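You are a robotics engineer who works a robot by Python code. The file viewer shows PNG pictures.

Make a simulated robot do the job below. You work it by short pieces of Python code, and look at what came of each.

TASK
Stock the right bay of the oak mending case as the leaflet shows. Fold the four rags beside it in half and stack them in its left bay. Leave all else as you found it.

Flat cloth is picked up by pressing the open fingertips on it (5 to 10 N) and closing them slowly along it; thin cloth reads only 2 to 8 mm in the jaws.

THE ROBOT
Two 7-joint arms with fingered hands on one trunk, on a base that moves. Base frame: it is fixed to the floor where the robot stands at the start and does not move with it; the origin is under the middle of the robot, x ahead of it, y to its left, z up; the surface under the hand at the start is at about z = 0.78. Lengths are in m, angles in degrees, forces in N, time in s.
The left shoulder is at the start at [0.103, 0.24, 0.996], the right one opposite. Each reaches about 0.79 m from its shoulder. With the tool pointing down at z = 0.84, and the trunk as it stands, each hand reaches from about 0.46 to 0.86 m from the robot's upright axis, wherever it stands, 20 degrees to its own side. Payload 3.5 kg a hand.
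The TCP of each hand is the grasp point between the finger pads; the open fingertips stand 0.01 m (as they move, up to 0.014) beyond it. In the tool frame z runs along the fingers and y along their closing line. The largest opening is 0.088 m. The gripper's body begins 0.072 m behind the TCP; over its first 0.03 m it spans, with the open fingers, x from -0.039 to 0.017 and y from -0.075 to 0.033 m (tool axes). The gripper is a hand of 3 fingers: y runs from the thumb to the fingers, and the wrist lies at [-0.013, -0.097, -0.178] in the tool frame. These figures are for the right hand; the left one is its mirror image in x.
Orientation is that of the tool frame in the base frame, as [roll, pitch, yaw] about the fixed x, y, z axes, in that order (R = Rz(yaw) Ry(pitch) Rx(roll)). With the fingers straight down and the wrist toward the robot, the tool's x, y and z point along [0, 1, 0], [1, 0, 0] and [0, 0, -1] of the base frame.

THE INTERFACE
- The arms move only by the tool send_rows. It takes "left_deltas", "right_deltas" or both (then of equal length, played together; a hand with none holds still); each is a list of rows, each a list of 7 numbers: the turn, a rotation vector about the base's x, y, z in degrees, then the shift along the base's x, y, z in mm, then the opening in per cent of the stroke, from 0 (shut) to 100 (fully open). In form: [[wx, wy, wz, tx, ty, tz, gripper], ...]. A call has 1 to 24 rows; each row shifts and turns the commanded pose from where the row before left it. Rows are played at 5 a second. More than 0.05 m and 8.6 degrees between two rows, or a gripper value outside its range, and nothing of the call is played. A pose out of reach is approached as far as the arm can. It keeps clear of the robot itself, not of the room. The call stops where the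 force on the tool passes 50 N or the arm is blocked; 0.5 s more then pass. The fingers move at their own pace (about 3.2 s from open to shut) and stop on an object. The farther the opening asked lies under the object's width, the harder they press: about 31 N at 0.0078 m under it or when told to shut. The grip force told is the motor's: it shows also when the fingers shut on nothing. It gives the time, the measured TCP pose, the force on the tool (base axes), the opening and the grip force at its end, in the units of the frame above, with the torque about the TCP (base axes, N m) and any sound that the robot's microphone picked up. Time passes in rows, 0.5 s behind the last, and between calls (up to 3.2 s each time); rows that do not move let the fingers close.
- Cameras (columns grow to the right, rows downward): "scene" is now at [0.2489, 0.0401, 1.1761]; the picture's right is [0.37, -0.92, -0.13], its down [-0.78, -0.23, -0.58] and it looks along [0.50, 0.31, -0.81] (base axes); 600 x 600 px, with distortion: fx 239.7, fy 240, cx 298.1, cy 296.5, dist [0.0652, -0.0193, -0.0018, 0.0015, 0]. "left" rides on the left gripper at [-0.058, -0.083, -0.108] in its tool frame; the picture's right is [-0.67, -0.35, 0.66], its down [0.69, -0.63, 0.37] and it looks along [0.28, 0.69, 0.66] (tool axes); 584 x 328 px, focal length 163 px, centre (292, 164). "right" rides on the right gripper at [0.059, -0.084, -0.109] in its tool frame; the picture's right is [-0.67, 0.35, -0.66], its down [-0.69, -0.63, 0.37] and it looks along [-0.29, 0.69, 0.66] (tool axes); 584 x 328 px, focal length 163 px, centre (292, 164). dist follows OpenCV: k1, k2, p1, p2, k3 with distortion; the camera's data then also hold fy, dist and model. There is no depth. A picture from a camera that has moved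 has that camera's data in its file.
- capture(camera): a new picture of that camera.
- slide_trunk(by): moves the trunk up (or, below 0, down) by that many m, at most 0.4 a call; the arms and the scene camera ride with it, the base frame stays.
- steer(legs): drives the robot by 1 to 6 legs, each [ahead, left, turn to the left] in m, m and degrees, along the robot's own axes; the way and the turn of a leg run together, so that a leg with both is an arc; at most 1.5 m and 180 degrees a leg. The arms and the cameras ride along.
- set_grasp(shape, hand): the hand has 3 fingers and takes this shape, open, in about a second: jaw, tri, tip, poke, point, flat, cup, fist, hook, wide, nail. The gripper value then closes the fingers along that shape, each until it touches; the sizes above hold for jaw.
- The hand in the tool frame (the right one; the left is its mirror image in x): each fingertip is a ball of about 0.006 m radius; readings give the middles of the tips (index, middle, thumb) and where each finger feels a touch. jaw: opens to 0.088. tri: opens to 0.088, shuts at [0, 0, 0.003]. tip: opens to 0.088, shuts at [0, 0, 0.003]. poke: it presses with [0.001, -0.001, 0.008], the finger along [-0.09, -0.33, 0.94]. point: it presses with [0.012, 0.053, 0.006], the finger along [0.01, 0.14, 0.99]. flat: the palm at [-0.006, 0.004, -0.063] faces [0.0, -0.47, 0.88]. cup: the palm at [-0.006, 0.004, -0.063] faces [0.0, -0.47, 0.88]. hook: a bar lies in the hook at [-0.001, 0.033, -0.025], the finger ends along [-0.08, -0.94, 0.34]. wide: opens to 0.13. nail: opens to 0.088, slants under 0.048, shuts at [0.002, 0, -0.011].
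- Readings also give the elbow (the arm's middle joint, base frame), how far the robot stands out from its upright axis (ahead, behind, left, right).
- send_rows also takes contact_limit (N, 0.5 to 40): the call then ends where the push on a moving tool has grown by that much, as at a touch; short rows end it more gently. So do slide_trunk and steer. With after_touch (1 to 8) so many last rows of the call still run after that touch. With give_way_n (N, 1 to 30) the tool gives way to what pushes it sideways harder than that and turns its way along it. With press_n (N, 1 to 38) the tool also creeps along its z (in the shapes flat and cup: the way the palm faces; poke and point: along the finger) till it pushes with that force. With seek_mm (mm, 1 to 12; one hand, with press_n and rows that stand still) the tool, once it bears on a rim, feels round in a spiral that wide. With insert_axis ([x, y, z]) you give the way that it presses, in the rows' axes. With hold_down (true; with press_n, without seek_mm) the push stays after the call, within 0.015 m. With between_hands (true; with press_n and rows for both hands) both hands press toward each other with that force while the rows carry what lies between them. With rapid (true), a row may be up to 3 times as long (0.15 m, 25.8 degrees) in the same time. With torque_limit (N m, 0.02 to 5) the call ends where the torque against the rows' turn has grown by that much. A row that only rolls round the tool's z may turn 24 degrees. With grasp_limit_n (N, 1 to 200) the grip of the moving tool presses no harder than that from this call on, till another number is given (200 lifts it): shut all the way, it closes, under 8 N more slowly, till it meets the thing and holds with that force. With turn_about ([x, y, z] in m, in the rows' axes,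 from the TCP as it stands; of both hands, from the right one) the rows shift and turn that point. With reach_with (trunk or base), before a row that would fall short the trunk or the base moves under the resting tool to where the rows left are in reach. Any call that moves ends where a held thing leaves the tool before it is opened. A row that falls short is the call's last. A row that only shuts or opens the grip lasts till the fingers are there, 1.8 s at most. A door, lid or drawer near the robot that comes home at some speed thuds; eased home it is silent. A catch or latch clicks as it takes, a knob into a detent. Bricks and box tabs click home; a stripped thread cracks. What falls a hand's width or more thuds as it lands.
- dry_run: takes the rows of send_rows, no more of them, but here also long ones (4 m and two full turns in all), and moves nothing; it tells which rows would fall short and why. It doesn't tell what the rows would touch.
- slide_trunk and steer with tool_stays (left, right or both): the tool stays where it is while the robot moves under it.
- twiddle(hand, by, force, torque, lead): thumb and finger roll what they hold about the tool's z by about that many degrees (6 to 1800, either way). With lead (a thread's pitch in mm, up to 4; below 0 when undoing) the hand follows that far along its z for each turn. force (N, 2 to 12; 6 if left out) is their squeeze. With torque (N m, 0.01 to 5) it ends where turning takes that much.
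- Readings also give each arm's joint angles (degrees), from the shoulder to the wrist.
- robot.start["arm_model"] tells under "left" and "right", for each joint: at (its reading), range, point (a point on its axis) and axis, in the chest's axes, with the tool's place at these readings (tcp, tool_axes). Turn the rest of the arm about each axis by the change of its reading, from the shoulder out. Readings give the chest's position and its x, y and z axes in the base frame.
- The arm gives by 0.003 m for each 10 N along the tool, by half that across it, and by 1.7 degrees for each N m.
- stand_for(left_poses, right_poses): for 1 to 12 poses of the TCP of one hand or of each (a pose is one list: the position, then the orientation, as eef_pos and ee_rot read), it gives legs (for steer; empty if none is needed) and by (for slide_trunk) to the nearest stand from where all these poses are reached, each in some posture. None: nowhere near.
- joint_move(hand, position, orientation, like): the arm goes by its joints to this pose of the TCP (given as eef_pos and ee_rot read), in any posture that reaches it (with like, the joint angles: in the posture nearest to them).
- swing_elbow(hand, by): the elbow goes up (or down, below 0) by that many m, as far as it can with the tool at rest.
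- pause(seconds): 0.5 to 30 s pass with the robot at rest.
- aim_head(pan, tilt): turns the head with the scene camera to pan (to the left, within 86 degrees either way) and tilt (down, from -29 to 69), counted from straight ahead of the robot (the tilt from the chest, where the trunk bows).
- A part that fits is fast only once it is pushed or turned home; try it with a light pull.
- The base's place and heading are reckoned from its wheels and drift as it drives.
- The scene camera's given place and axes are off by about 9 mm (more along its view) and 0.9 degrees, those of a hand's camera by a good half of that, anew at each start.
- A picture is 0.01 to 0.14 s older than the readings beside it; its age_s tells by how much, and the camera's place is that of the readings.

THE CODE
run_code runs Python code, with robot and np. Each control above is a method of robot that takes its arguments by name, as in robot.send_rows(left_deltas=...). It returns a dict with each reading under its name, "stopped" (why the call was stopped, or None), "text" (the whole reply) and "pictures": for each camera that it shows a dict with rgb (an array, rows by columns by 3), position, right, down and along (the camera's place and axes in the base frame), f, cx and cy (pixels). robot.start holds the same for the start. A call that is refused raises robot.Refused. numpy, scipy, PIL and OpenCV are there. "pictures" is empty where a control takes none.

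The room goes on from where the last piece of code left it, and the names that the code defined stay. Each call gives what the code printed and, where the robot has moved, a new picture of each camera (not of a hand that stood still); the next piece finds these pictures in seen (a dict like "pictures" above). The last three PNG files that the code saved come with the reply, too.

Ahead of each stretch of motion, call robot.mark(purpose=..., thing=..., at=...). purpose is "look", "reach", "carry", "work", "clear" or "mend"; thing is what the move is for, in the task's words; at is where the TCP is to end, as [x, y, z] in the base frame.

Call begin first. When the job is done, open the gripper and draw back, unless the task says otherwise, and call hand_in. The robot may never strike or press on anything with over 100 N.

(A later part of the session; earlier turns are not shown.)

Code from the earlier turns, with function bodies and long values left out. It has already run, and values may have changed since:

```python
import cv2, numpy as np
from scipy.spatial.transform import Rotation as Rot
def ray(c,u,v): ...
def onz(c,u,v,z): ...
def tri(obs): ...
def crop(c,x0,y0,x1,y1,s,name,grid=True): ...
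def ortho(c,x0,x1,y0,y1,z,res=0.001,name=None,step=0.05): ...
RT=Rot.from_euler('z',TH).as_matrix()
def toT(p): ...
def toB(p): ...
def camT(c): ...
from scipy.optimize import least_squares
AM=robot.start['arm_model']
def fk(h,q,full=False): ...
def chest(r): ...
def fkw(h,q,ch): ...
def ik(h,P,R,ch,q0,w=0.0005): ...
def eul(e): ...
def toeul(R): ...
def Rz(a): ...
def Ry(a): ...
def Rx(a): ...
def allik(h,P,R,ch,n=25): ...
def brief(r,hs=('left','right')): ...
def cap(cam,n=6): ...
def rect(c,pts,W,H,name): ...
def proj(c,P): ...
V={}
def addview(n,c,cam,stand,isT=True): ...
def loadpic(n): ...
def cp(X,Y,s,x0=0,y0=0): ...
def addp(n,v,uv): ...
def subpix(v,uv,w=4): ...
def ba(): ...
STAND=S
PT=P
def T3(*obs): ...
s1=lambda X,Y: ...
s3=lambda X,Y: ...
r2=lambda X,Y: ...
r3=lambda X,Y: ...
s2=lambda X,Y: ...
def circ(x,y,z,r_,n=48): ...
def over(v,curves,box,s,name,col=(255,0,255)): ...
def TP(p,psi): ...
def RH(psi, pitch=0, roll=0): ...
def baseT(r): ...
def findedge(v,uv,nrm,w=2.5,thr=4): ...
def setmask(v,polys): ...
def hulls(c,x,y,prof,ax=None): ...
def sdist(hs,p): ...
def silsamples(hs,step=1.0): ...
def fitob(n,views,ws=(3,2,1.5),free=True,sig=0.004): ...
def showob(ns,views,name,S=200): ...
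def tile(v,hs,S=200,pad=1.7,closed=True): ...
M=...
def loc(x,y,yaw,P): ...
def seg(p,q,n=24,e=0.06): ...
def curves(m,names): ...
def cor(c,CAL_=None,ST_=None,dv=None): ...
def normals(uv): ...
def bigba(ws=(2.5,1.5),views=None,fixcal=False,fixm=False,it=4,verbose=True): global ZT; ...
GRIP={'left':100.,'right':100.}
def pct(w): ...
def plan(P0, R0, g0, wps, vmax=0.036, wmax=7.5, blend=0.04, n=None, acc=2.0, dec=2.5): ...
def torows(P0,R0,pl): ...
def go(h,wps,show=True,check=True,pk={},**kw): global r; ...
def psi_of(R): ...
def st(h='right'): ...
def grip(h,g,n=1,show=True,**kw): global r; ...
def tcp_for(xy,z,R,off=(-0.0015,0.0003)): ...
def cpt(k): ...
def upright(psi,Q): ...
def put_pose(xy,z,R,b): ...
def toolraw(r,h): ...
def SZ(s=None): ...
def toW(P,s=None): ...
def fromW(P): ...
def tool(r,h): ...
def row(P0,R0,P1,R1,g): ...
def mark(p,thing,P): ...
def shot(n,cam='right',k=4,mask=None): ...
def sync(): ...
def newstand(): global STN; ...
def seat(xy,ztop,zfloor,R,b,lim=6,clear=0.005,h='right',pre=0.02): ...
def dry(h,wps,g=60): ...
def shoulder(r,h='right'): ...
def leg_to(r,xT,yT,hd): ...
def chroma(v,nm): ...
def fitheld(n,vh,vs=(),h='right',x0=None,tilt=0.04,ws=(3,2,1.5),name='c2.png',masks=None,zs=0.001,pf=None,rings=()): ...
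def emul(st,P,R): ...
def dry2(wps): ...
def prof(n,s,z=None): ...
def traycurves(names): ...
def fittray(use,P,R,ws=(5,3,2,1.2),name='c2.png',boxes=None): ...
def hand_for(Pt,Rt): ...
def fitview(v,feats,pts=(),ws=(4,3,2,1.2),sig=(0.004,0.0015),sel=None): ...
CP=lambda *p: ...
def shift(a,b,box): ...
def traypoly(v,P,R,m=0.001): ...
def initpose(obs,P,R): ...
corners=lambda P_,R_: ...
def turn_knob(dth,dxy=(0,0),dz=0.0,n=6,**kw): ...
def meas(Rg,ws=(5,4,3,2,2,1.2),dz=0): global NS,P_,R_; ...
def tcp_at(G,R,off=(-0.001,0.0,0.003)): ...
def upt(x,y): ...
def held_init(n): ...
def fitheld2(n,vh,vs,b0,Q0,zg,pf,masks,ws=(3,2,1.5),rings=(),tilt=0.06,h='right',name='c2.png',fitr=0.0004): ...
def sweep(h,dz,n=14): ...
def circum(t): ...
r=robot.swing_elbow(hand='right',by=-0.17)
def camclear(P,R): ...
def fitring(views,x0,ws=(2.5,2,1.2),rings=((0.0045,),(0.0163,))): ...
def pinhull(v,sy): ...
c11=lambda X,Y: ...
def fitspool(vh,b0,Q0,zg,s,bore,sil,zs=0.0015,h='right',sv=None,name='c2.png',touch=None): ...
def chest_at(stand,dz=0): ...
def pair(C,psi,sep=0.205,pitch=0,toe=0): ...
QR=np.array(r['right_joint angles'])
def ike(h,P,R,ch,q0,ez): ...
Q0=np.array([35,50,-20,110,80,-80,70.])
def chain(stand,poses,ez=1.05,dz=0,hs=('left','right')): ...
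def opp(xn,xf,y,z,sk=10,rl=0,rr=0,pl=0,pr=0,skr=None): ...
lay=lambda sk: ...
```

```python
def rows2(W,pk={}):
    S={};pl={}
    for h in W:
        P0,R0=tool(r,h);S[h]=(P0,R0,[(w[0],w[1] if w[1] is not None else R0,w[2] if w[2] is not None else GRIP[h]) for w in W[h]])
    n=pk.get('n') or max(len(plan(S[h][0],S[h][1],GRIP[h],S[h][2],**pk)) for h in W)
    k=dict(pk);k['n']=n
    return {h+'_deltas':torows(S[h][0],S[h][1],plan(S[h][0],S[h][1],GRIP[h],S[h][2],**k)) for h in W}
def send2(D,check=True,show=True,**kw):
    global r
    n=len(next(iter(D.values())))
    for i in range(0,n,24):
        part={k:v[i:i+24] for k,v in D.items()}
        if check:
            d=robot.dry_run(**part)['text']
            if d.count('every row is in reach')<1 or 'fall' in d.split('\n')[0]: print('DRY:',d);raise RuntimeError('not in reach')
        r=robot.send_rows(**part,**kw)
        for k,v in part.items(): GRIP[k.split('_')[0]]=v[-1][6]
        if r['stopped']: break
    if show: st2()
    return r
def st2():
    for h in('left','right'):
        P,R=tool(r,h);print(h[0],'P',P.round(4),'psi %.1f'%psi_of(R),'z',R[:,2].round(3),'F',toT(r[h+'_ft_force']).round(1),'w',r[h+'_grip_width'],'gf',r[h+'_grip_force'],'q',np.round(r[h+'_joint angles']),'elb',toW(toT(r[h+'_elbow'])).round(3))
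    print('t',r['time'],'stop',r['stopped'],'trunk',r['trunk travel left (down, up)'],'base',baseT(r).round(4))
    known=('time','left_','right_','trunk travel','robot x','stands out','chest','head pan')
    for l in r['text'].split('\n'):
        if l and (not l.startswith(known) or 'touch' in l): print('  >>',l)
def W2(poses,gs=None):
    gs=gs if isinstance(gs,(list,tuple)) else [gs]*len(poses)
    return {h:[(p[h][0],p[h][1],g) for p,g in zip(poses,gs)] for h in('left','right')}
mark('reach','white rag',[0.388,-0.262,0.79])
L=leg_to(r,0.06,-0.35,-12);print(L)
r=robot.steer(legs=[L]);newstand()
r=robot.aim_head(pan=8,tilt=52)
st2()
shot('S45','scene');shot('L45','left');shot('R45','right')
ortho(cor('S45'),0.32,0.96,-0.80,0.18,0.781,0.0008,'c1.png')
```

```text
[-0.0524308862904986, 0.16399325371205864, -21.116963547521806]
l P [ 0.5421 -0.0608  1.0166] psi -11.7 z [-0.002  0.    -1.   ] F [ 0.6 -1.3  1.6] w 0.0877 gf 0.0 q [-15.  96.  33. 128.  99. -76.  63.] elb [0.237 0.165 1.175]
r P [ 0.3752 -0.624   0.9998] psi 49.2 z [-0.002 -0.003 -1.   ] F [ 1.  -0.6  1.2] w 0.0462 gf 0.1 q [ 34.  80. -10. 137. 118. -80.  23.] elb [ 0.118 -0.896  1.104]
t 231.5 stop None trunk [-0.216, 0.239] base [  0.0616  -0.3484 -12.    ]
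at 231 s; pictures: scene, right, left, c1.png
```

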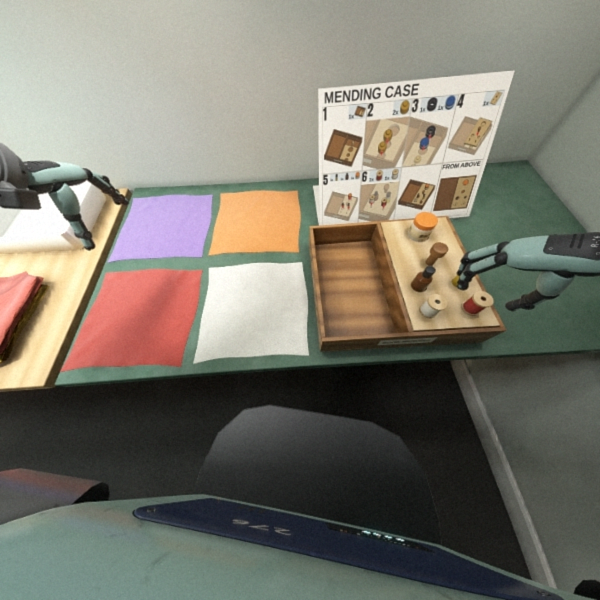

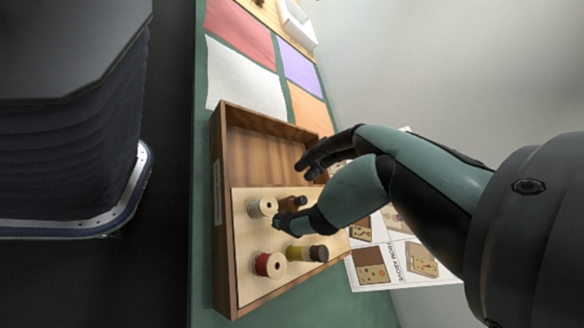

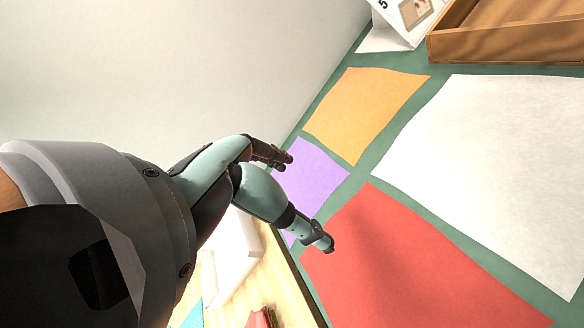

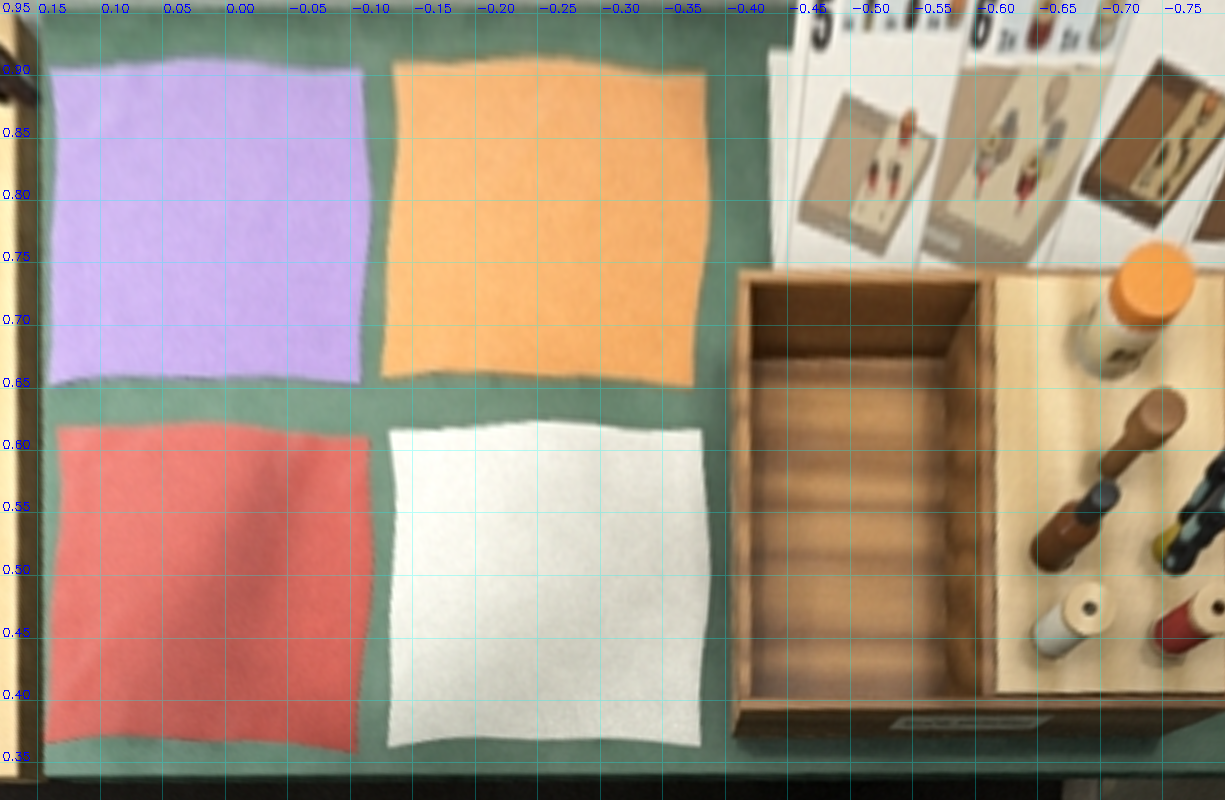

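```python
def rimlines():
    m=M;a,b,t,z=m['a'],m['b'],m['t'],m['zc'];C=lambda P:loc(m['cx'],m['cy'],m['cyaw'],P)
    o=curves(M,['Fo','Bo','Ro'])
    return o
def restand(v,names,lines=('Fo','Bo'),ws=(4,2.5,1.5),pr=True,off=(0,0)):
    s=V[v]['stand'];x=STAND[s].copy();CU=curves(M,list(lines));g=cv2.cvtColor(V[v]['rgb'],cv2.COLOR_RGB2GRAY).astype(np.float32)
    cam=lambda x:cor(v,None,{s:x})
    for w in ws:
        c=cam(x);E=[]
        for n,A in CU.items():
            u=proj(c,A);nn=normals(u);p,ok=findedge(v,u,nn,w)
            if ok.sum()>2: E.append((A[ok],p[ok],nn[ok]))
        pts=[]
        for n in names:
            u=proj(c,PT[n])[0]+(np.array(off) if w==ws[0] else 0);p=cv2.cornerSubPix(g,np.float32([[u]]),(4,4),(-1,-1),(3,40,1e-3))[0,0]
            if np.linalg.norm(p-u)<w+.5: pts.append((n,PT[n],p))
        def f(x):
            c=cam(x);return np.concatenate([((proj(c,A)-p)*nn).sum(1)/(0.5*w) for A,p,nn in E]+[(proj(c,P)[0]-uv)/(0.3*w) for n,P,uv in pts]+[(x-STAND[s])/0.02])
        x=least_squares(f,x,loss='cauchy',x_scale=1e-3).x
    c=cam(x)
    if pr: print('stand',STAND[s].round(4),'->',x.round(4),{n:(proj(c,P)[0]-uv).round(1).tolist() for n,P,uv in pts},[round(float(np.median(((proj(c,A)-p)*nn).sum(1))),2) for A,p,nn in E])
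    STAND[s]=x;sync()
RAGP=['wBR','wBL','wFR','wFL','oFR','oFL','oBR','oBL','rBL','rBR','rFR','vFL','vBR','vFR']
restand('S45',RAGP+['lTL','lTR'])
def bayov(v,z=0.8516):
    return [np.array([[0.377,-0.418,z],[0.665,-0.419,z],[0.665,-0.5785,z],[0.377,-0.5775,z],[0.377,-0.418,z]])]
ortho(cor('S45'),0.32,0.96,-0.42,0.18,0.782,0.0006,'c1.png')
ortho(cor('S45'),0.34,0.70,-0.78,-0.38,0.8516,0.0004,'c2.png',step=0.02)
```

```text
stand [-0.002   0.0002  0.0055] -> [-0.0012 -0.0022 -0.0015] {'wBR': [0.2, -0.1], 'wBL': [-0.0, -0.3], 'wFR': [-0.2, 0.1], 'wFL': [-0.1, -0.1], 'oFR': [-0.2, 0.3], 'oFL': [-0.2, 0.4], 'oBR': [0.2, -0.3], 'oBL': [0.2, 0.0], 'rBL': [-0.1, 0.1], 'rBR': [0.5, -0.0], 'rFR': [0.0, 0.1], 'vBR': [0.2, 0.1], 'vFR': [0.2, 0.1], 'lTL': [-0.1, -0.3], 'lTR': [-0.1, -1.0]} [-0.03, 0.15]
at 231 s; pictures: c1.png, c2.png
```

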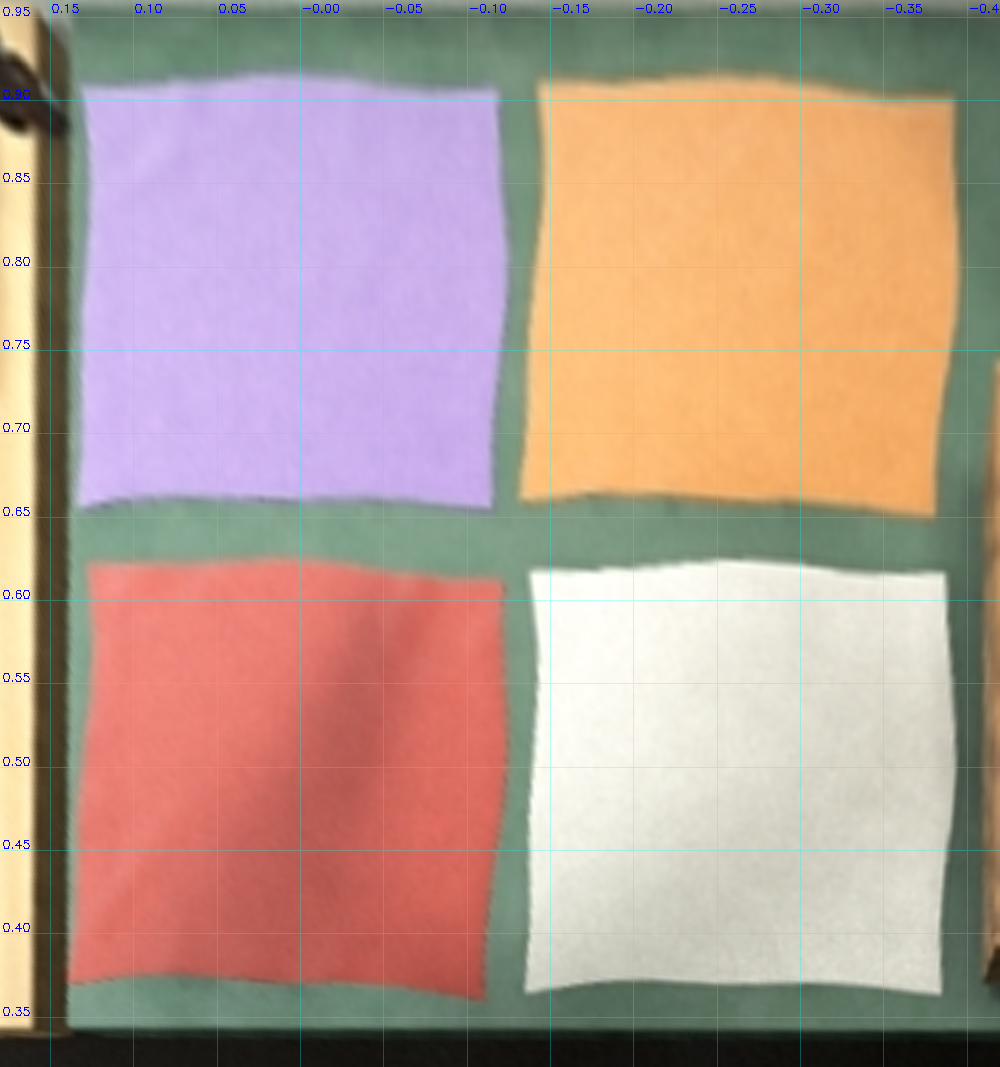

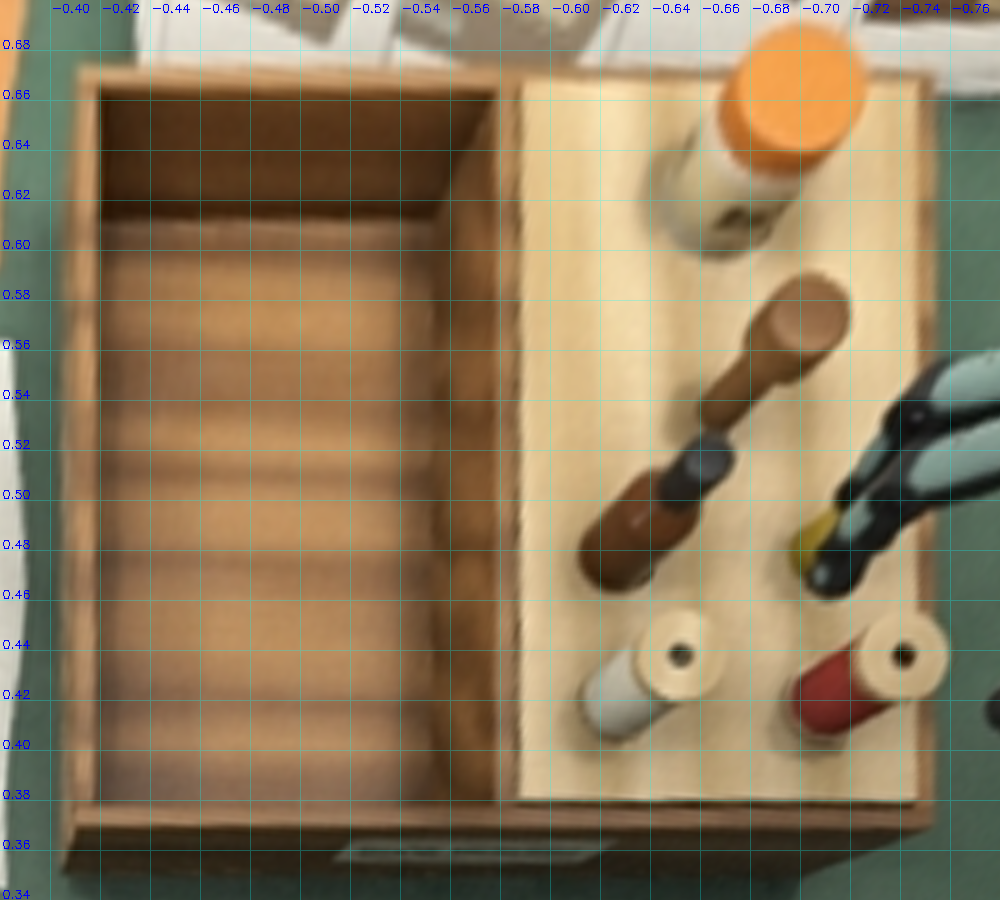

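```python
G0=52.27
def op2(Pn,Pf,z,sk=8,rl=0,rr=0,pl=0.8,pr=0.8,skr=None):
    skr=sk if skr is None else skr
    return {'left':(np.array([Pf[0],Pf[1],z]),RH(-90+sk,pl,rl)),'right':(np.array([Pn[0],Pn[1],z]),RH(90-skr,pr,-rr))}
Pn,Pf=(0.394,-0.260),(0.600,-0.2638)
A=op2(Pn,Pf,0.799);B=op2(Pn,Pf,0.86)
W={'left':[(np.array([0.597,-0.245,0.89]),RH(-78),G0),(A['left'][0],A['left'][1],G0)],
   'right':[(np.array([0.39,-0.44,0.975]),RH(66),G0),(np.array([0.394,-0.265,0.875]),RH(81),G0),(A['right'][0],A['right'][1],G0)]}
D=rows2(W,dict(vmax=0.036,blend=0.05));print(len(D['left_deltas']))
print(robot.dry_run(**D)['text'])
```

```text
15
left hand would fall short: row 11, 12, 13, 14, 15 (row 11: joint 1, 2, 5 at its end (1 is at the shoulder); short by 0.016 m and 4.0 degrees; another posture of the arm reaches the last pose; with reach_with the robot looks for a place from which the rows are in reach)
left fingertips at the last pose, as now bent (base frame): [[0.674, -0.062, 0.799], [0.687, -0.056, 0.798], [0.629, 0.026, 0.799]]
right fingertips at the last pose, as now bent (base frame): [[0.45, -0.064, 0.797], [0.464, -0.059, 0.797], [0.469, -0.12, 0.797]]
at 231 s; pictures: scene
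```

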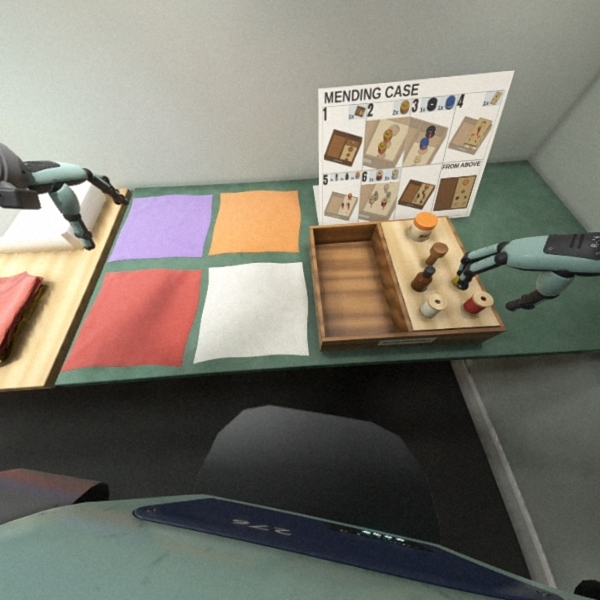

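```python
mark('reach','white rag',A['left'][0])
r=robot.swing_elbow(hand='left',by=-0.11);st2()
D=rows2(W,dict(vmax=0.036,blend=0.05));print(len(D['left_deltas']))
print(robot.dry_run(**D)['text'])
```

```text
l P [ 0.5454 -0.0665  1.0167] psi -12.1 z [-0.002  0.    -1.   ] F [ 0.6 -1.7  1.5] w 0.0877 gf 0.1 q [   9.   76.   22.  129.  103. -105.   68.] elb [0.27  0.149 1.069]
r P [ 0.3746 -0.6285  0.9999] psi 48.8 z [-0.002 -0.003 -1.   ] F [ 1.3 -1.   1.4] w 0.0462 gf 0.1 q [ 34.  80. -10. 137. 118. -81.  23.] elb [ 0.115 -0.897  1.103]
t 232.5 stop None trunk [-0.216, 0.239] base [  0.0616  -0.3484 -12.    ]
15
every row is in reach
left fingertips at the last pose, as now bent (base frame): [[0.673, -0.062, 0.799], [0.686, -0.056, 0.798], [0.628, 0.026, 0.799]]
right fingertips at the last pose, as now bent (base frame): [[0.45, -0.064, 0.796], [0.464, -0.059, 0.796], [0.469, -0.12, 0.797]]
at 233 s; pictures: scene
```

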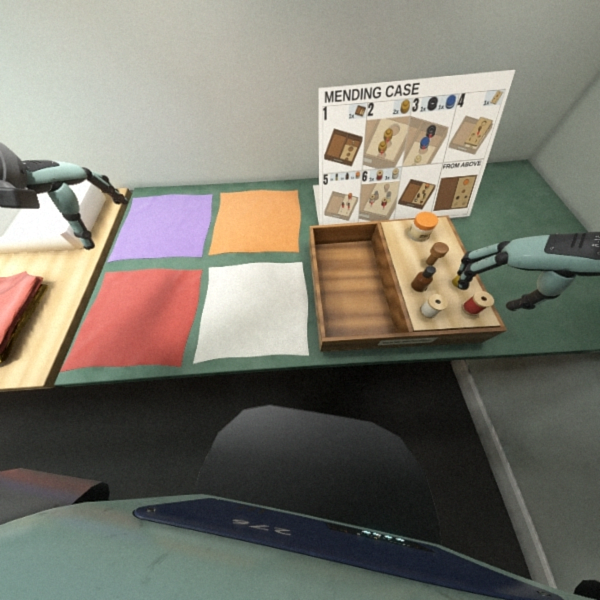

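```python
def chW():
    c,C=chest(r);return toW(toT(c)),SZ()@RT.T@C
def sim(h,wps,pk={},q=None,ch=None,start=None,pr=True):
    ch=ch or chW();q=np.array(r[h+'_joint angles'],float) if q is None else q
    P0,R0=tool(r,h) if start is None else start
    out=[]
    for P,R,g in plan(P0,R0,0,[(w[0],w[1],0) for w in wps],**pk):
        q,e1,e2=ik(h,P,R,ch,q);out.append((P,q.copy(),fkw(h,q,ch)[2],e1))
    if pr:
        for P,q,pts,e in out[1::3]+[out[-1]]: print(h[0],P.round(3),q.round(0),'elb',pts[3].round(3),'wr',pts[5].round(3),'%.4f'%e)
    return out
_=sim('right',W['right'],dict(n=15));_=sim('left',W['left'],dict(n=15))
```

```text
r [ 0.378 -0.585  0.994] [ 46.  72. -21. 139. 114. -85.  30.] elb [ 0.164 -0.886  1.082] wr [ 0.33  -0.669  1.172] 0.0000
r [ 0.387 -0.479  0.98 ] [ 61.  52. -39. 136. 104. -91.  41.] elb [ 0.268 -0.823  1.05 ] wr [ 0.353 -0.571  1.158] 0.0000
r [ 0.391 -0.382  0.942] [ 65.  32. -51. 127.  93. -93.  41.] elb [ 0.321 -0.739  1.013] wr [ 0.372 -0.477  1.119] 0.0000
r [ 0.393 -0.289  0.888] [ 64.  15. -59. 112.  83. -88.  31.] elb [ 0.333 -0.654  0.977] wr [ 0.387 -0.387  1.066] 0.0000
r [ 0.394 -0.261  0.808] [ 56.  10. -65. 100.  74. -78.  16.] elb [ 0.305 -0.63   0.936] wr [ 0.393 -0.36   0.985] 0.0000
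r [ 0.394 -0.26   0.799] [ 55.   9. -65.  99.  73. -77.  15.] elb [ 0.302 -0.629  0.932] wr [ 0.393 -0.36   0.975] 0.0000
l [ 0.552 -0.088  1.001] [  14.   72.   16.  128.  101. -103.   59.] elb [0.284 0.137 1.049] wr [ 0.465 -0.043  1.179] 0.0000
l [ 0.567 -0.141  0.964] [  23.   62.    5.  122.  100. -101.   40.] elb [0.316 0.103 1.005] wr [ 0.501 -0.07   1.142] 0.0000
l [ 0.582 -0.194  0.926] [  30.   52.   -4.  113.  102. -101.   19.] elb [0.346 0.058 0.972] wr [ 0.543 -0.104  1.104] 0.0000
l [ 0.596 -0.242  0.882] [  37.   42.  -10.  101.  105. -104.   -1.] elb [0.371 0.008 0.95 ] wr [ 0.588 -0.145  1.06 ] 0.0000
l [ 0.6   -0.262  0.807] [ 33.  34. -12.  92.  96. -98. -16.] elb [ 0.355 -0.023  0.916] wr [ 0.598 -0.162  0.983] 0.0000
l [ 0.6   -0.264  0.799] [ 33.  33. -12.  91.  96. -98. -17.] elb [ 0.354 -0.027  0.914] wr [ 0.599 -0.164  0.975] 0.0000
at 233 s; pictures: none, as the robot has not moved
```

```python
P0,R0=tool(r,'right')
for ez in(1.14,1.18):
    q,_,_=ike('right',P0,R0,chW(),np.array(r['right_joint angles']),ez);print(ez,q.round(0))
    o=sim('right',W['right'],dict(n=15),q=q)
    l2=[(np.array([0.394,-0.26,0.98]),A['right'][1]),(np.array([0.421,-0.56,0.98]),A['right'][1]),(np.array([0.421,-0.565,0.89]),A['right'][1]),(np.array([0.421,-0.467,0.802]),A['right'][1])]
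    print(' then');o=sim('right',l2,{},q=o[-1][1],start=A['right'])
print([l for l in r['text'].split('\n') if 'elbow' in l])
```

```text
1.14 [ 40.  88. -20. 137. 118. -71.  19.]
r [ 0.378 -0.585  0.994] [ 50.  78. -28. 139. 113. -76.  27.] elb [ 0.158 -0.892  1.114] wr [ 0.33  -0.669  1.172] 0.0000
r [ 0.387 -0.479  0.98 ] [ 65.  56. -44. 137. 103. -85.  40.] elb [ 0.267 -0.832  1.075] wr [ 0.353 -0.571  1.158] 0.0000
r [ 0.391 -0.382  0.942] [ 69.  36. -55. 127.  92. -86.  40.] elb [ 0.326 -0.748  1.036] wr [ 0.372 -0.477  1.119] 0.0000
r [ 0.393 -0.289  0.888] [ 68.  18. -63. 112.  83. -83.  31.] elb [ 0.344 -0.662  0.997] wr [ 0.387 -0.387  1.066] 0.0000
r [ 0.394 -0.261  0.808] [ 60.  12. -68. 100.  74. -73.  18.] elb [ 0.319 -0.636  0.952] wr [ 0.393 -0.36   0.985] 0.0000
r [ 0.394 -0.26   0.799] [ 59.  11. -69.  99.  73. -72.  16.] elb [ 0.315 -0.636  0.948] wr [ 0.393 -0.36   0.975] 0.0000
 then
r [ 0.394 -0.26   0.842] [ 64.  12. -66. 104.  78. -77.  22.] elb [ 0.332 -0.637  0.971] wr [ 0.393 -0.36   1.019] 0.0000
r [ 0.394 -0.26   0.947] [ 78.  14. -60. 109.  92. -84.  33.] elb [ 0.369 -0.634  1.04 ] wr [ 0.393 -0.36   1.123] 0.0000
r [ 0.4   -0.332  0.98 ] [ 77.  27. -54. 117. 102. -87.  31.] elb [ 0.359 -0.699  1.059] wr [ 0.399 -0.432  1.156] 0.0000
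r [ 0.41  -0.436  0.98 ] [ 68.  44. -45. 123. 113. -88.  18.] elb [ 0.308 -0.786  1.055] wr [ 0.409 -0.536  1.156] 0.0000
r [ 0.419 -0.538  0.977] [ 58.  58. -35. 122. 125. -91.   1.] elb [ 0.242 -0.845  1.059] wr [ 0.418 -0.638  1.154] 0.0000
r [ 0.421 -0.558  0.897] [ 46.  55. -35. 118. 117. -88. -10.] elb [ 0.209 -0.843  1.01 ] wr [ 0.42  -0.659  1.074] 0.0000
r [ 0.421 -0.49   0.823] [ 42.  42. -43. 114.  99. -84.  -8.] elb [ 0.222 -0.793  0.951] wr [ 0.42  -0.591  0.999] 0.0000
r [ 0.421 -0.467  0.802] [ 42.  37. -46. 112.  93. -83.  -8.] elb [ 0.225 -0.774  0.935] wr [ 0.42  -0.567  0.978] 0.0000
1.18 [ 51.  95. -34. 138. 118. -61.  14.]
r [ 0.378 -0.585  0.994] [ 58.  84. -39. 139. 112. -67.  24.] elb [ 0.152 -0.894  1.15 ] wr [ 0.33  -0.669  1.172] 0.0000
r [ 0.387 -0.479  0.98 ] [ 71.  60. -51. 137. 101. -76.  38.] elb [ 0.266 -0.84   1.107] wr [ 0.353 -0.571  1.158] 0.0000
r [ 0.391 -0.382  0.942] [ 74.  39. -61. 128.  91. -78.  40.] elb [ 0.333 -0.757  1.066] wr [ 0.372 -0.477  1.119] 0.0000
r [ 0.393 -0.289  0.888] [ 73.  20. -68. 112.  83. -75.  32.] elb [ 0.356 -0.669  1.024] wr [ 0.387 -0.387  1.066] 0.0000
r [ 0.394 -0.261  0.808] [ 65.  13. -73. 101.  75. -67.  20.] elb [ 0.335 -0.642  0.976] wr [ 0.393 -0.36   0.985] 0.0000
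r [ 0.394 -0.26   0.799] [ 65.  13. -74.  99.  74. -66.  19.] elb [ 0.332 -0.641  0.971] wr [ 0.393 -0.36   0.975] 0.0000
 then
r [ 0.394 -0.26   0.842] [ 69.  14. -71. 104.  78. -70.  24.] elb [ 0.347 -0.643  0.995] wr [ 0.393 -0.36   1.019] 0.0000
r [ 0.394 -0.26   0.947] [ 82.  17. -64. 109.  92. -77.  33.] elb [ 0.376 -0.642  1.067] wr [ 0.393 -0.36   1.123] 0.0000
r [ 0.4   -0.332  0.98 ] [ 82.  30. -59. 118. 102. -80.  29.] elb [ 0.363 -0.708  1.086] wr [ 0.399 -0.432  1.156] 0.0000
r [ 0.41  -0.436  0.98 ] [ 73.  48. -51. 124. 113. -80.  15.] elb [ 0.308 -0.795  1.082] wr [ 0.409 -0.536  1.156] 0.0000
r [ 0.419 -0.538  0.977] [ 63.  62. -42. 122. 126. -83.  -3.] elb [ 0.24  -0.854  1.087] wr [ 0.418 -0.638  1.154] 0.0000
r [ 0.421 -0.558  0.897] [ 51.  60. -43. 119. 117. -79. -13.] elb [ 0.213 -0.855  1.04 ] wr [ 0.42  -0.659  1.074] 0.0000
r [ 0.421 -0.49   0.823] [ 48.  46. -51. 115.  99. -75. -10.] elb [ 0.234 -0.808  0.979] wr [ 0.42  -0.591  0.999] 0.0000
r [ 0.421 -0.467  0.802] [ 47.  42. -53. 112.  94. -74.  -9.] elb [ 0.239 -0.79   0.962] wr [ 0.42  -0.567  0.978] 0.0000
['left_elbow: [0.194, 0.242, 1.069]', 'right_elbow: [0.444, -0.786, 1.103]']
at 233 s; pictures: none, as the robot has not moved
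```

```python
mark('reach','white rag',A['right'][0])
r=robot.swing_elbow(hand='right',by=0.07);st2()
D=rows2(W,dict(vmax=0.036,blend=0.05))
send2(D)
shot('S46','scene');shot('L46','left');shot('R46','right')
print(r['left_fingertips'],r['right_fingertips'])
```

```text
l P [ 0.5451 -0.0666  1.0166] psi -12.1 z [-0.002  0.    -1.   ] F [1.8 0.  1. ] w 0.0877 gf 0.1 q [   9.   76.   22.  129.  103. -104.   68.] elb [0.269 0.15  1.07 ]
r P [ 0.3745 -0.6286  0.9997] psi 48.8 z [-0.003 -0.004 -1.   ] F [ 2.2 -1.3  1.2] w 0.0462 gf 0.1 q [ 44.  93. -26. 138. 118. -64.  16.] elb [ 0.104 -0.899  1.168]
t 233.6 stop None trunk [-0.216, 0.239] base [  0.0616  -0.3484 -12.    ]
l P [ 0.5982 -0.2633  0.8006] psi -81.7 z [ 0.003 -0.012 -1.   ] F [-0.3  0.6  0.7] w 0.0462 gf 0.0 q [ 33.  34. -13.  93.  95. -96. -16.] elb [ 0.353 -0.019  0.916]
r P [ 0.3929 -0.2597  0.7993] psi 81.8 z [ 0.002  0.014 -1.   ] F [ 0.7 -0.6  1.4] w 0.0462 gf 0.1 q [ 62.  13. -72. 101.  73. -69.  19.] elb [ 0.324 -0.64   0.961]
t 237.7 stop None trunk [-0.216, 0.239] base [  0.0616  -0.3484 -12.    ]
  >> left joints allow a turn about the tool's z of: [220.0, -90.0]
  >> right joints allow a turn about the tool's z of: [80.0, -100.0]
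[[-0.0058, 0.0292, 0.0032], [0.0091, 0.0295, 0.0032], [-0.0007, -0.0298, 0.0025]] [[0.0045, 0.0297, 0.0034], [-0.0101, 0.0296, 0.0027], [0.0002, -0.03, 0.0018]]
at 238 s; pictures: scene, right, left
```

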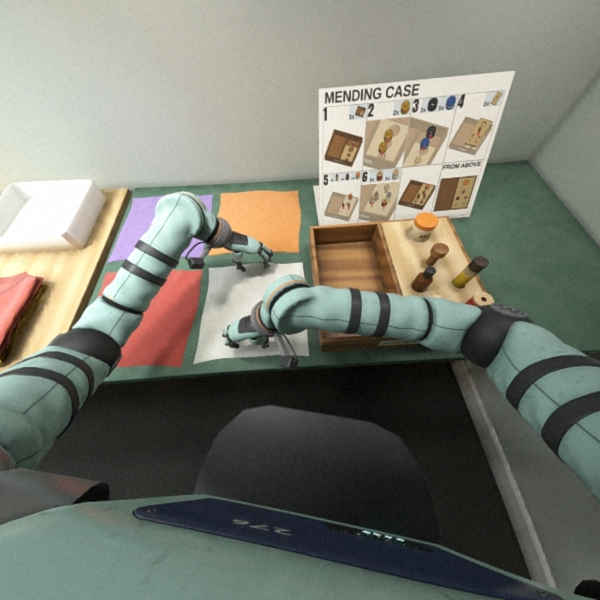

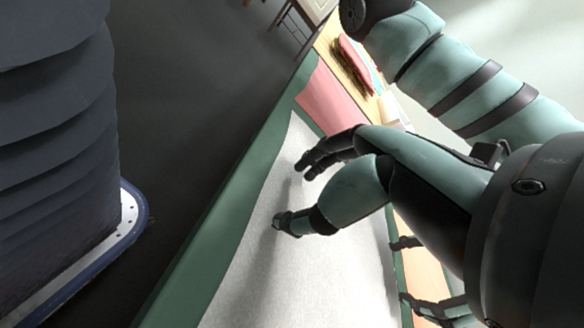

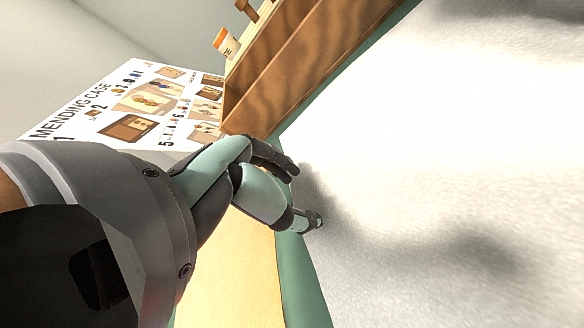

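```python
mark('work','white rag',[0.394,-0.26,0.79])
def still(gs): return {h+'_deltas':[[0,0,0,0,0,0,float(g)] for g in gs] for h in('left','right')}
send2(still([G0]*7),check=False,press_n=7,grasp_limit_n=200)
print(r['left_fingertips'],r['right_fingertips'])
print(r['text'])
```

```text
l P [ 0.5981 -0.2633  0.7912] psi -81.8 z [ 0.003 -0.012 -1.   ] F [-0.5 -1.   2. ] w 0.0462 gf 0.1 q [ 32.  34. -13.  92.  94. -96. -18.] elb [ 0.351 -0.022  0.913]
r P [ 0.3925 -0.2595  0.7904] psi 81.8 z [ 0.002  0.014 -1.   ] F [ 0.7 -0.1  6. ] w 0.0462 gf 0.0 q [ 61.  12. -72. 100.  72. -68.  18.] elb [ 0.321 -0.639  0.957]
t 239.4 stop None trunk [-0.216, 0.239] base [  0.0616  -0.3484 -12.    ]
  >> left joints allow a turn about the tool's z of: [220.0, -90.0]
  >> right joints allow a turn about the tool's z of: [80.0, -100.0]
[[-0.0058, 0.0292, 0.0032], [0.0091, 0.0295, 0.0032], [-0.0007, -0.0298, 0.0025]] [[0.0045, 0.0297, 0.0034], [-0.0101, 0.0296, 0.0027], [0.0002, -0.03, 0.0018]]
time: 239.4
left_eef_pos: [0.6531, -0.0169, 0.7912]
left_ee_rot: [179.3, -0.1, 30.3]
left_ft_force: [-0.1, -1.1, 2.0]
left_mean force: [-0.07, 0.09, 1.44]
left_torque: [0.14, 0.08, 0.13]
left_grip_width: 0.0462
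left_grip_force: 0.1
left_shape: jaw
left_fingertips: [[-0.0058, 0.0292, 0.0032], [0.0091, 0.0295, 0.0032], [-0.0007, -0.0298, 0.0025]]
left_joint angles: [32.2, 33.5, -12.8, 92.1, 94.4, -95.5, -17.5]
left_elbow: [0.333, 0.114, 0.913]
right_eef_pos: [0.4612, -0.0907, 0.7904]
right_ee_rot: [179.2, 0.0, -166.1]
right_ft_force: [0.7, 0.2, 6.0]
right_mean force: [0.5, 0.04, 1.42]
right_torque: [-0.2, 0.03, 0.09]
right_grip_width: 0.0462
right_grip_force: 0.0
right_shape: jaw
right_fingertips: [[0.0045, 0.0297, 0.0034], [-0.0101, 0.0296, 0.0027], [0.0002, -0.03, 0.0018]]
right_joint angles: [60.9, 12.4, -72.1, 99.7, 71.7, -68.3, 17.8]
right_elbow: [0.537, -0.469, 0.957]
left joints allow a turn about the tool's z of: [220.0, -90.0]
right joints allow a turn about the tool's z of: [80.0, -100.0]
trunk travel left (down, up): [-0.216, 0.239]
robot x, y, heading: [0.1876, -0.3, 10.0]
stands out: [0.54, 0.26, 0.46, 0.31]
chest position: [0.2076, -0.2956, 1.1388]
chest axes: [[0.9732, 0.1718, -0.153], [-0.174, 0.9847, -0.0009], [0.1505, 0.0275, 0.9882]]
head pan, tilt: [8.1, 52.1]
at 239 s; pictures: scene, right, left
```

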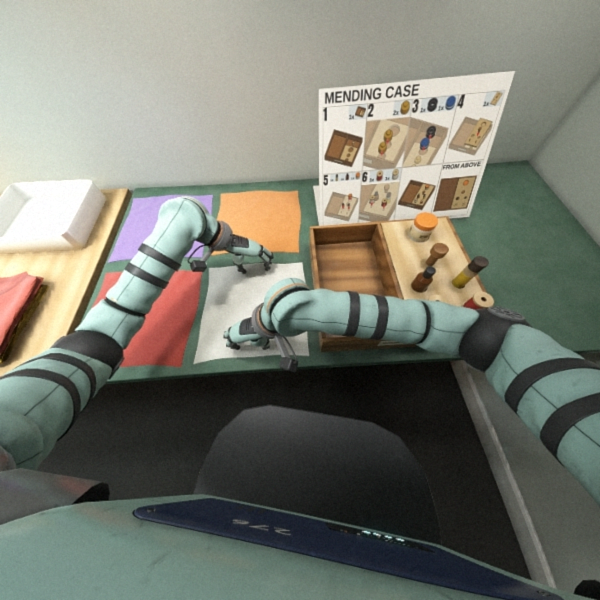

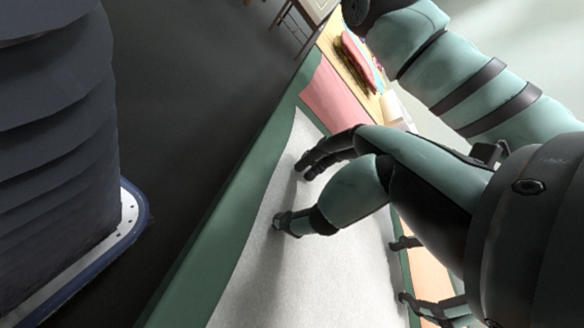

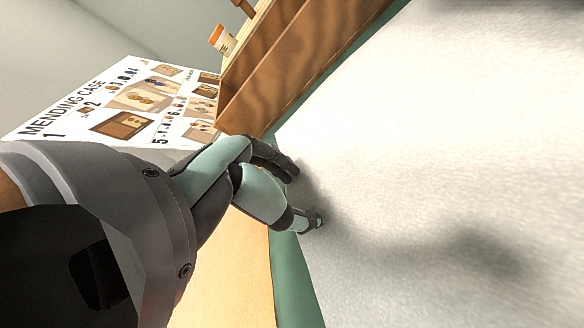

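```python
gs=[G0]*5+list(np.linspace(48,0,13))+[0,0]
send2(still(gs),check=False,press_n=7)
print(r['left_fingertips'],r['right_fingertips'])
shot('S47','scene');shot('L47','left');shot('R47','right')
crop(V['S47'],180,220,340,380,6,'c1.png');crop(V['R47'],180,80,420,328,4,'c2.png');crop(V['L47'],200,80,440,328,4,'c3.png')
```

```text
l P [ 0.598  -0.2653  0.7907] psi -81.9 z [ 0.006 -0.019 -1.   ] F [-1.2 -3.1  4.4] w 0.0353 gf 0.2 q [ 32.  33. -13.  92.  94. -95. -18.] elb [ 0.35  -0.023  0.912]
r P [ 0.3928 -0.2582  0.7904] psi 81.8 z [ 0.002  0.016 -1.   ] F [-0.   2.1  3.6] w 0.0403 gf 0.1 q [ 61.  12. -72. 100.  72. -68.  18.] elb [ 0.321 -0.638  0.956]
t 241.9 stop stopped in row 7 (right hand): the held thing left the tool; the commanded pose is now the measured one trunk [-0.216, 0.239] base [  0.0616  -0.3483 -12.    ]
  >> left joints allow a turn about the tool's z of: [220.0, -90.0]
  >> right joints allow a turn about the tool's z of: [80.0, -100.0]
  >> stopped in row 7 (right hand): the held thing left the tool; the commanded pose is now the measured one
[[-0.0045, 0.0252, 0.0044], [0.0093, 0.0248, 0.0031], [-0.0006, -0.023, 0.0016]] [[0.0056, 0.0262, 0.0036], [-0.0092, 0.0255, 0.0026], [0.0004, -0.0276, 0.0017]]
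at 242 s; pictures: scene, right, left, c1.png, c2.png, c3.png
```

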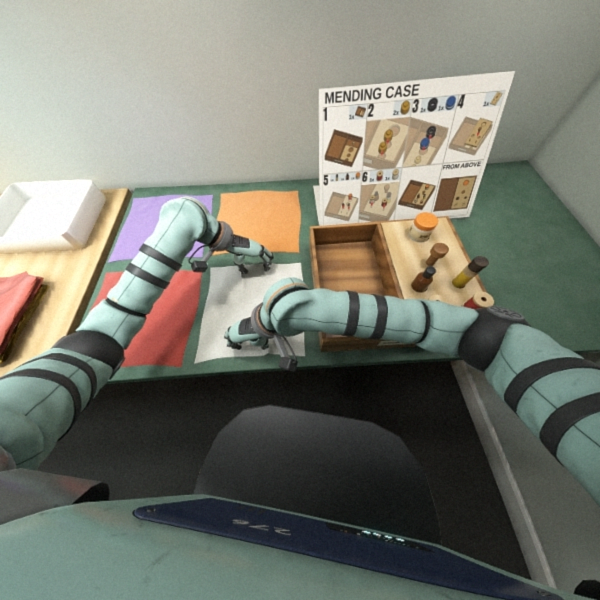

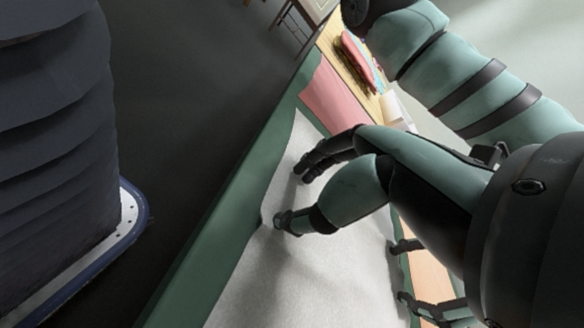

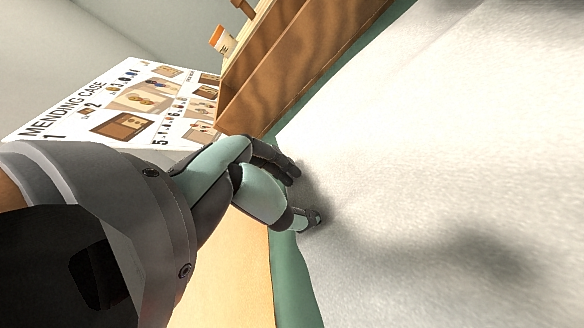

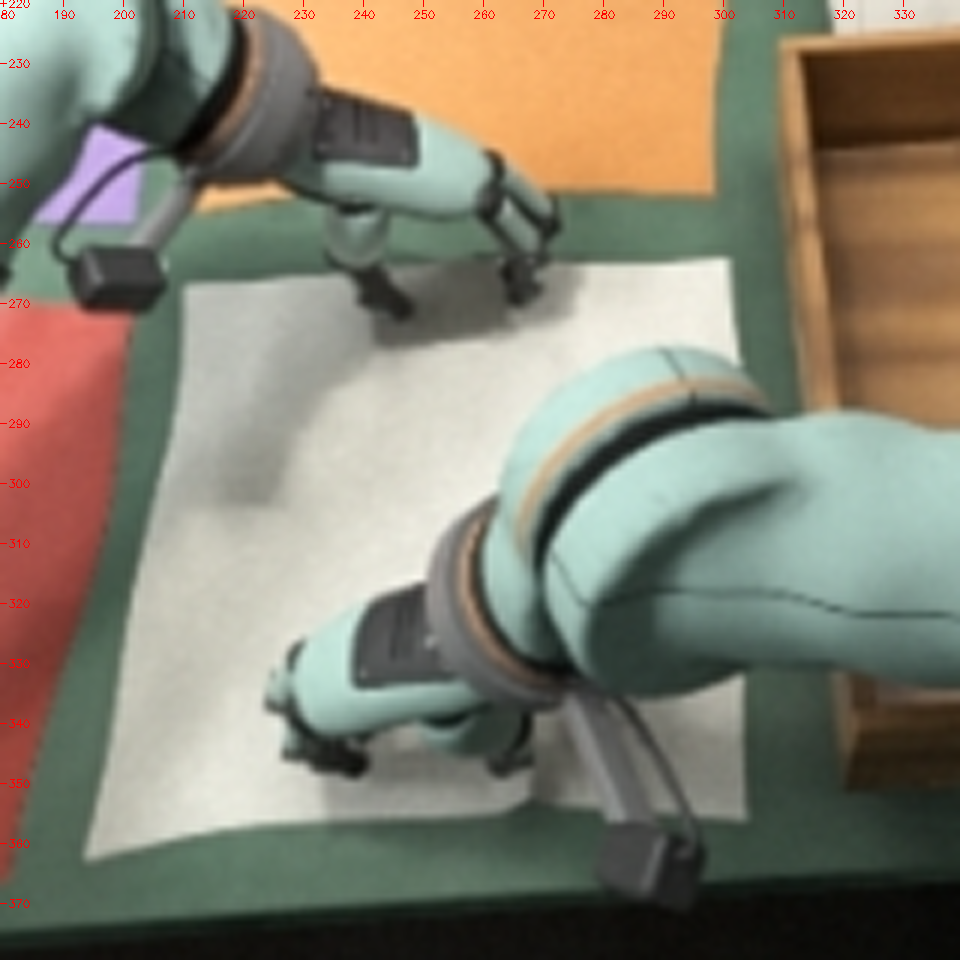

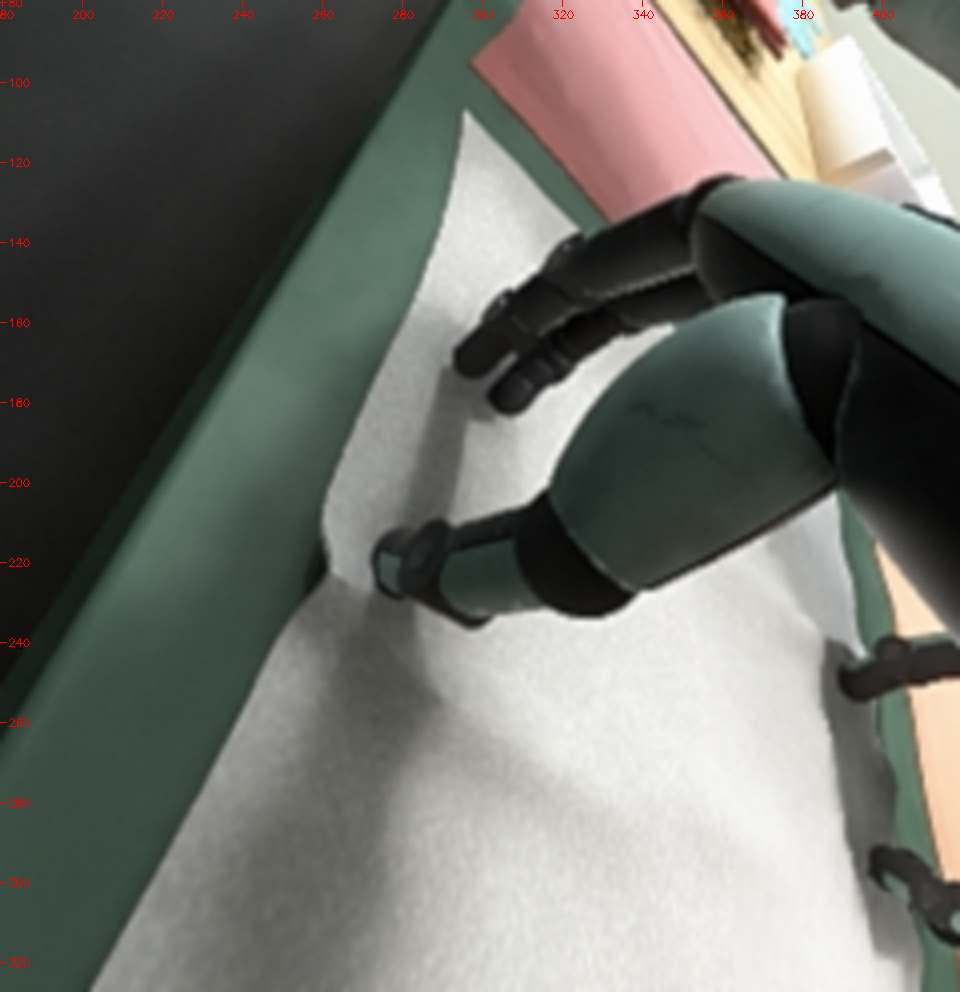

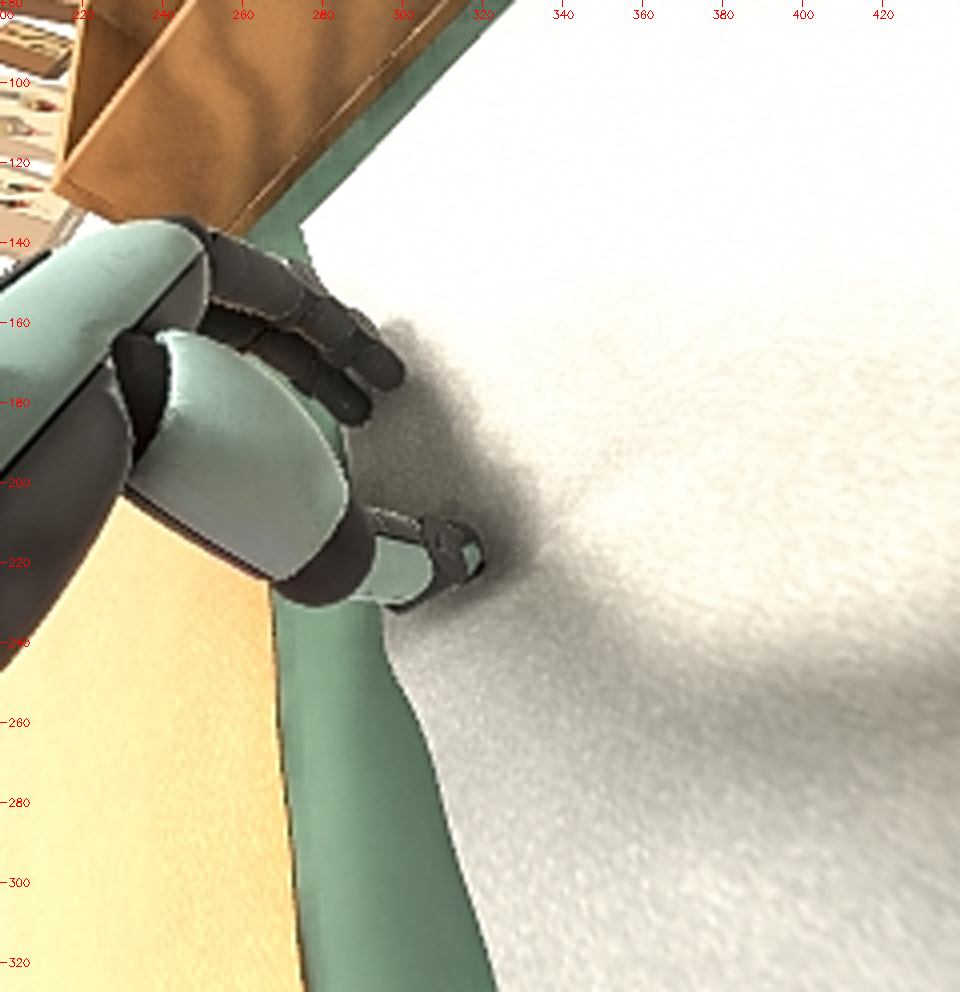

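```python
D={}
for h,dp in(('left',2.0),('right',1.3)):
    P0,R0=tool(r,h);R1=Rot.from_rotvec(R0[:,0]*0).as_matrix()@RH(psi_of(R0),np.degrees(np.arcsin(-R0[2,1]*-1))+dp,0)
    print(h,'pitch now',np.degrees(np.arcsin(R0[2,1])))
    g=pct(r[h+'_grip_width'])
    D[h+'_deltas']=[row(P0,R0,P0,R1,g)]+[[0,0,0,0,0,0,g]]*4+[[0,0,0,0,0,0,0.]]*3
print(D)
```

```text
left pitch now 1.0999932976000735
right pitch now 0.9000000000000019
{'left_deltas': [[-1.8291637519556554, -0.833136793690978, -0.007330441350556345, 0.0, 0.0, 0.0, 40.11363636363636], [0, 0, 0, 0, 0, 0, 40.11363636363636], [0, 0, 0, 0, 0, 0, 40.11363636363636], [0, 0, 0, 0, 0, 0, 40.11363636363636], [0, 0, 0, 0, 0, 0, 40.11363636363636], [0, 0, 0, 0, 0, 0, 0.0], [0, 0, 0, 0, 0, 0, 0.0], [0, 0, 0, 0, 0, 0, 0.0]], 'right_deltas': [[1.2619314260516548, 0.31229645522044475, -2.4283708299020828e-14, 0.0, 0.0, 0.0, 45.79545454545455], [0, 0, 0, 0, 0, 0, 45.79545454545455], [0, 0, 0, 0, 0, 0, 45.79545454545455], [0, 0, 0, 0, 0, 0, 45.79545454545455], [0, 0, 0, 0, 0, 0, 45.79545454545455], [0, 0, 0, 0, 0, 0, 0.0], [0, 0, 0, 0, 0, 0, 0.0], [0, 0, 0, 0, 0, 0, 0.0]]}
at 242 s; pictures: none, as the robot has not moved
```

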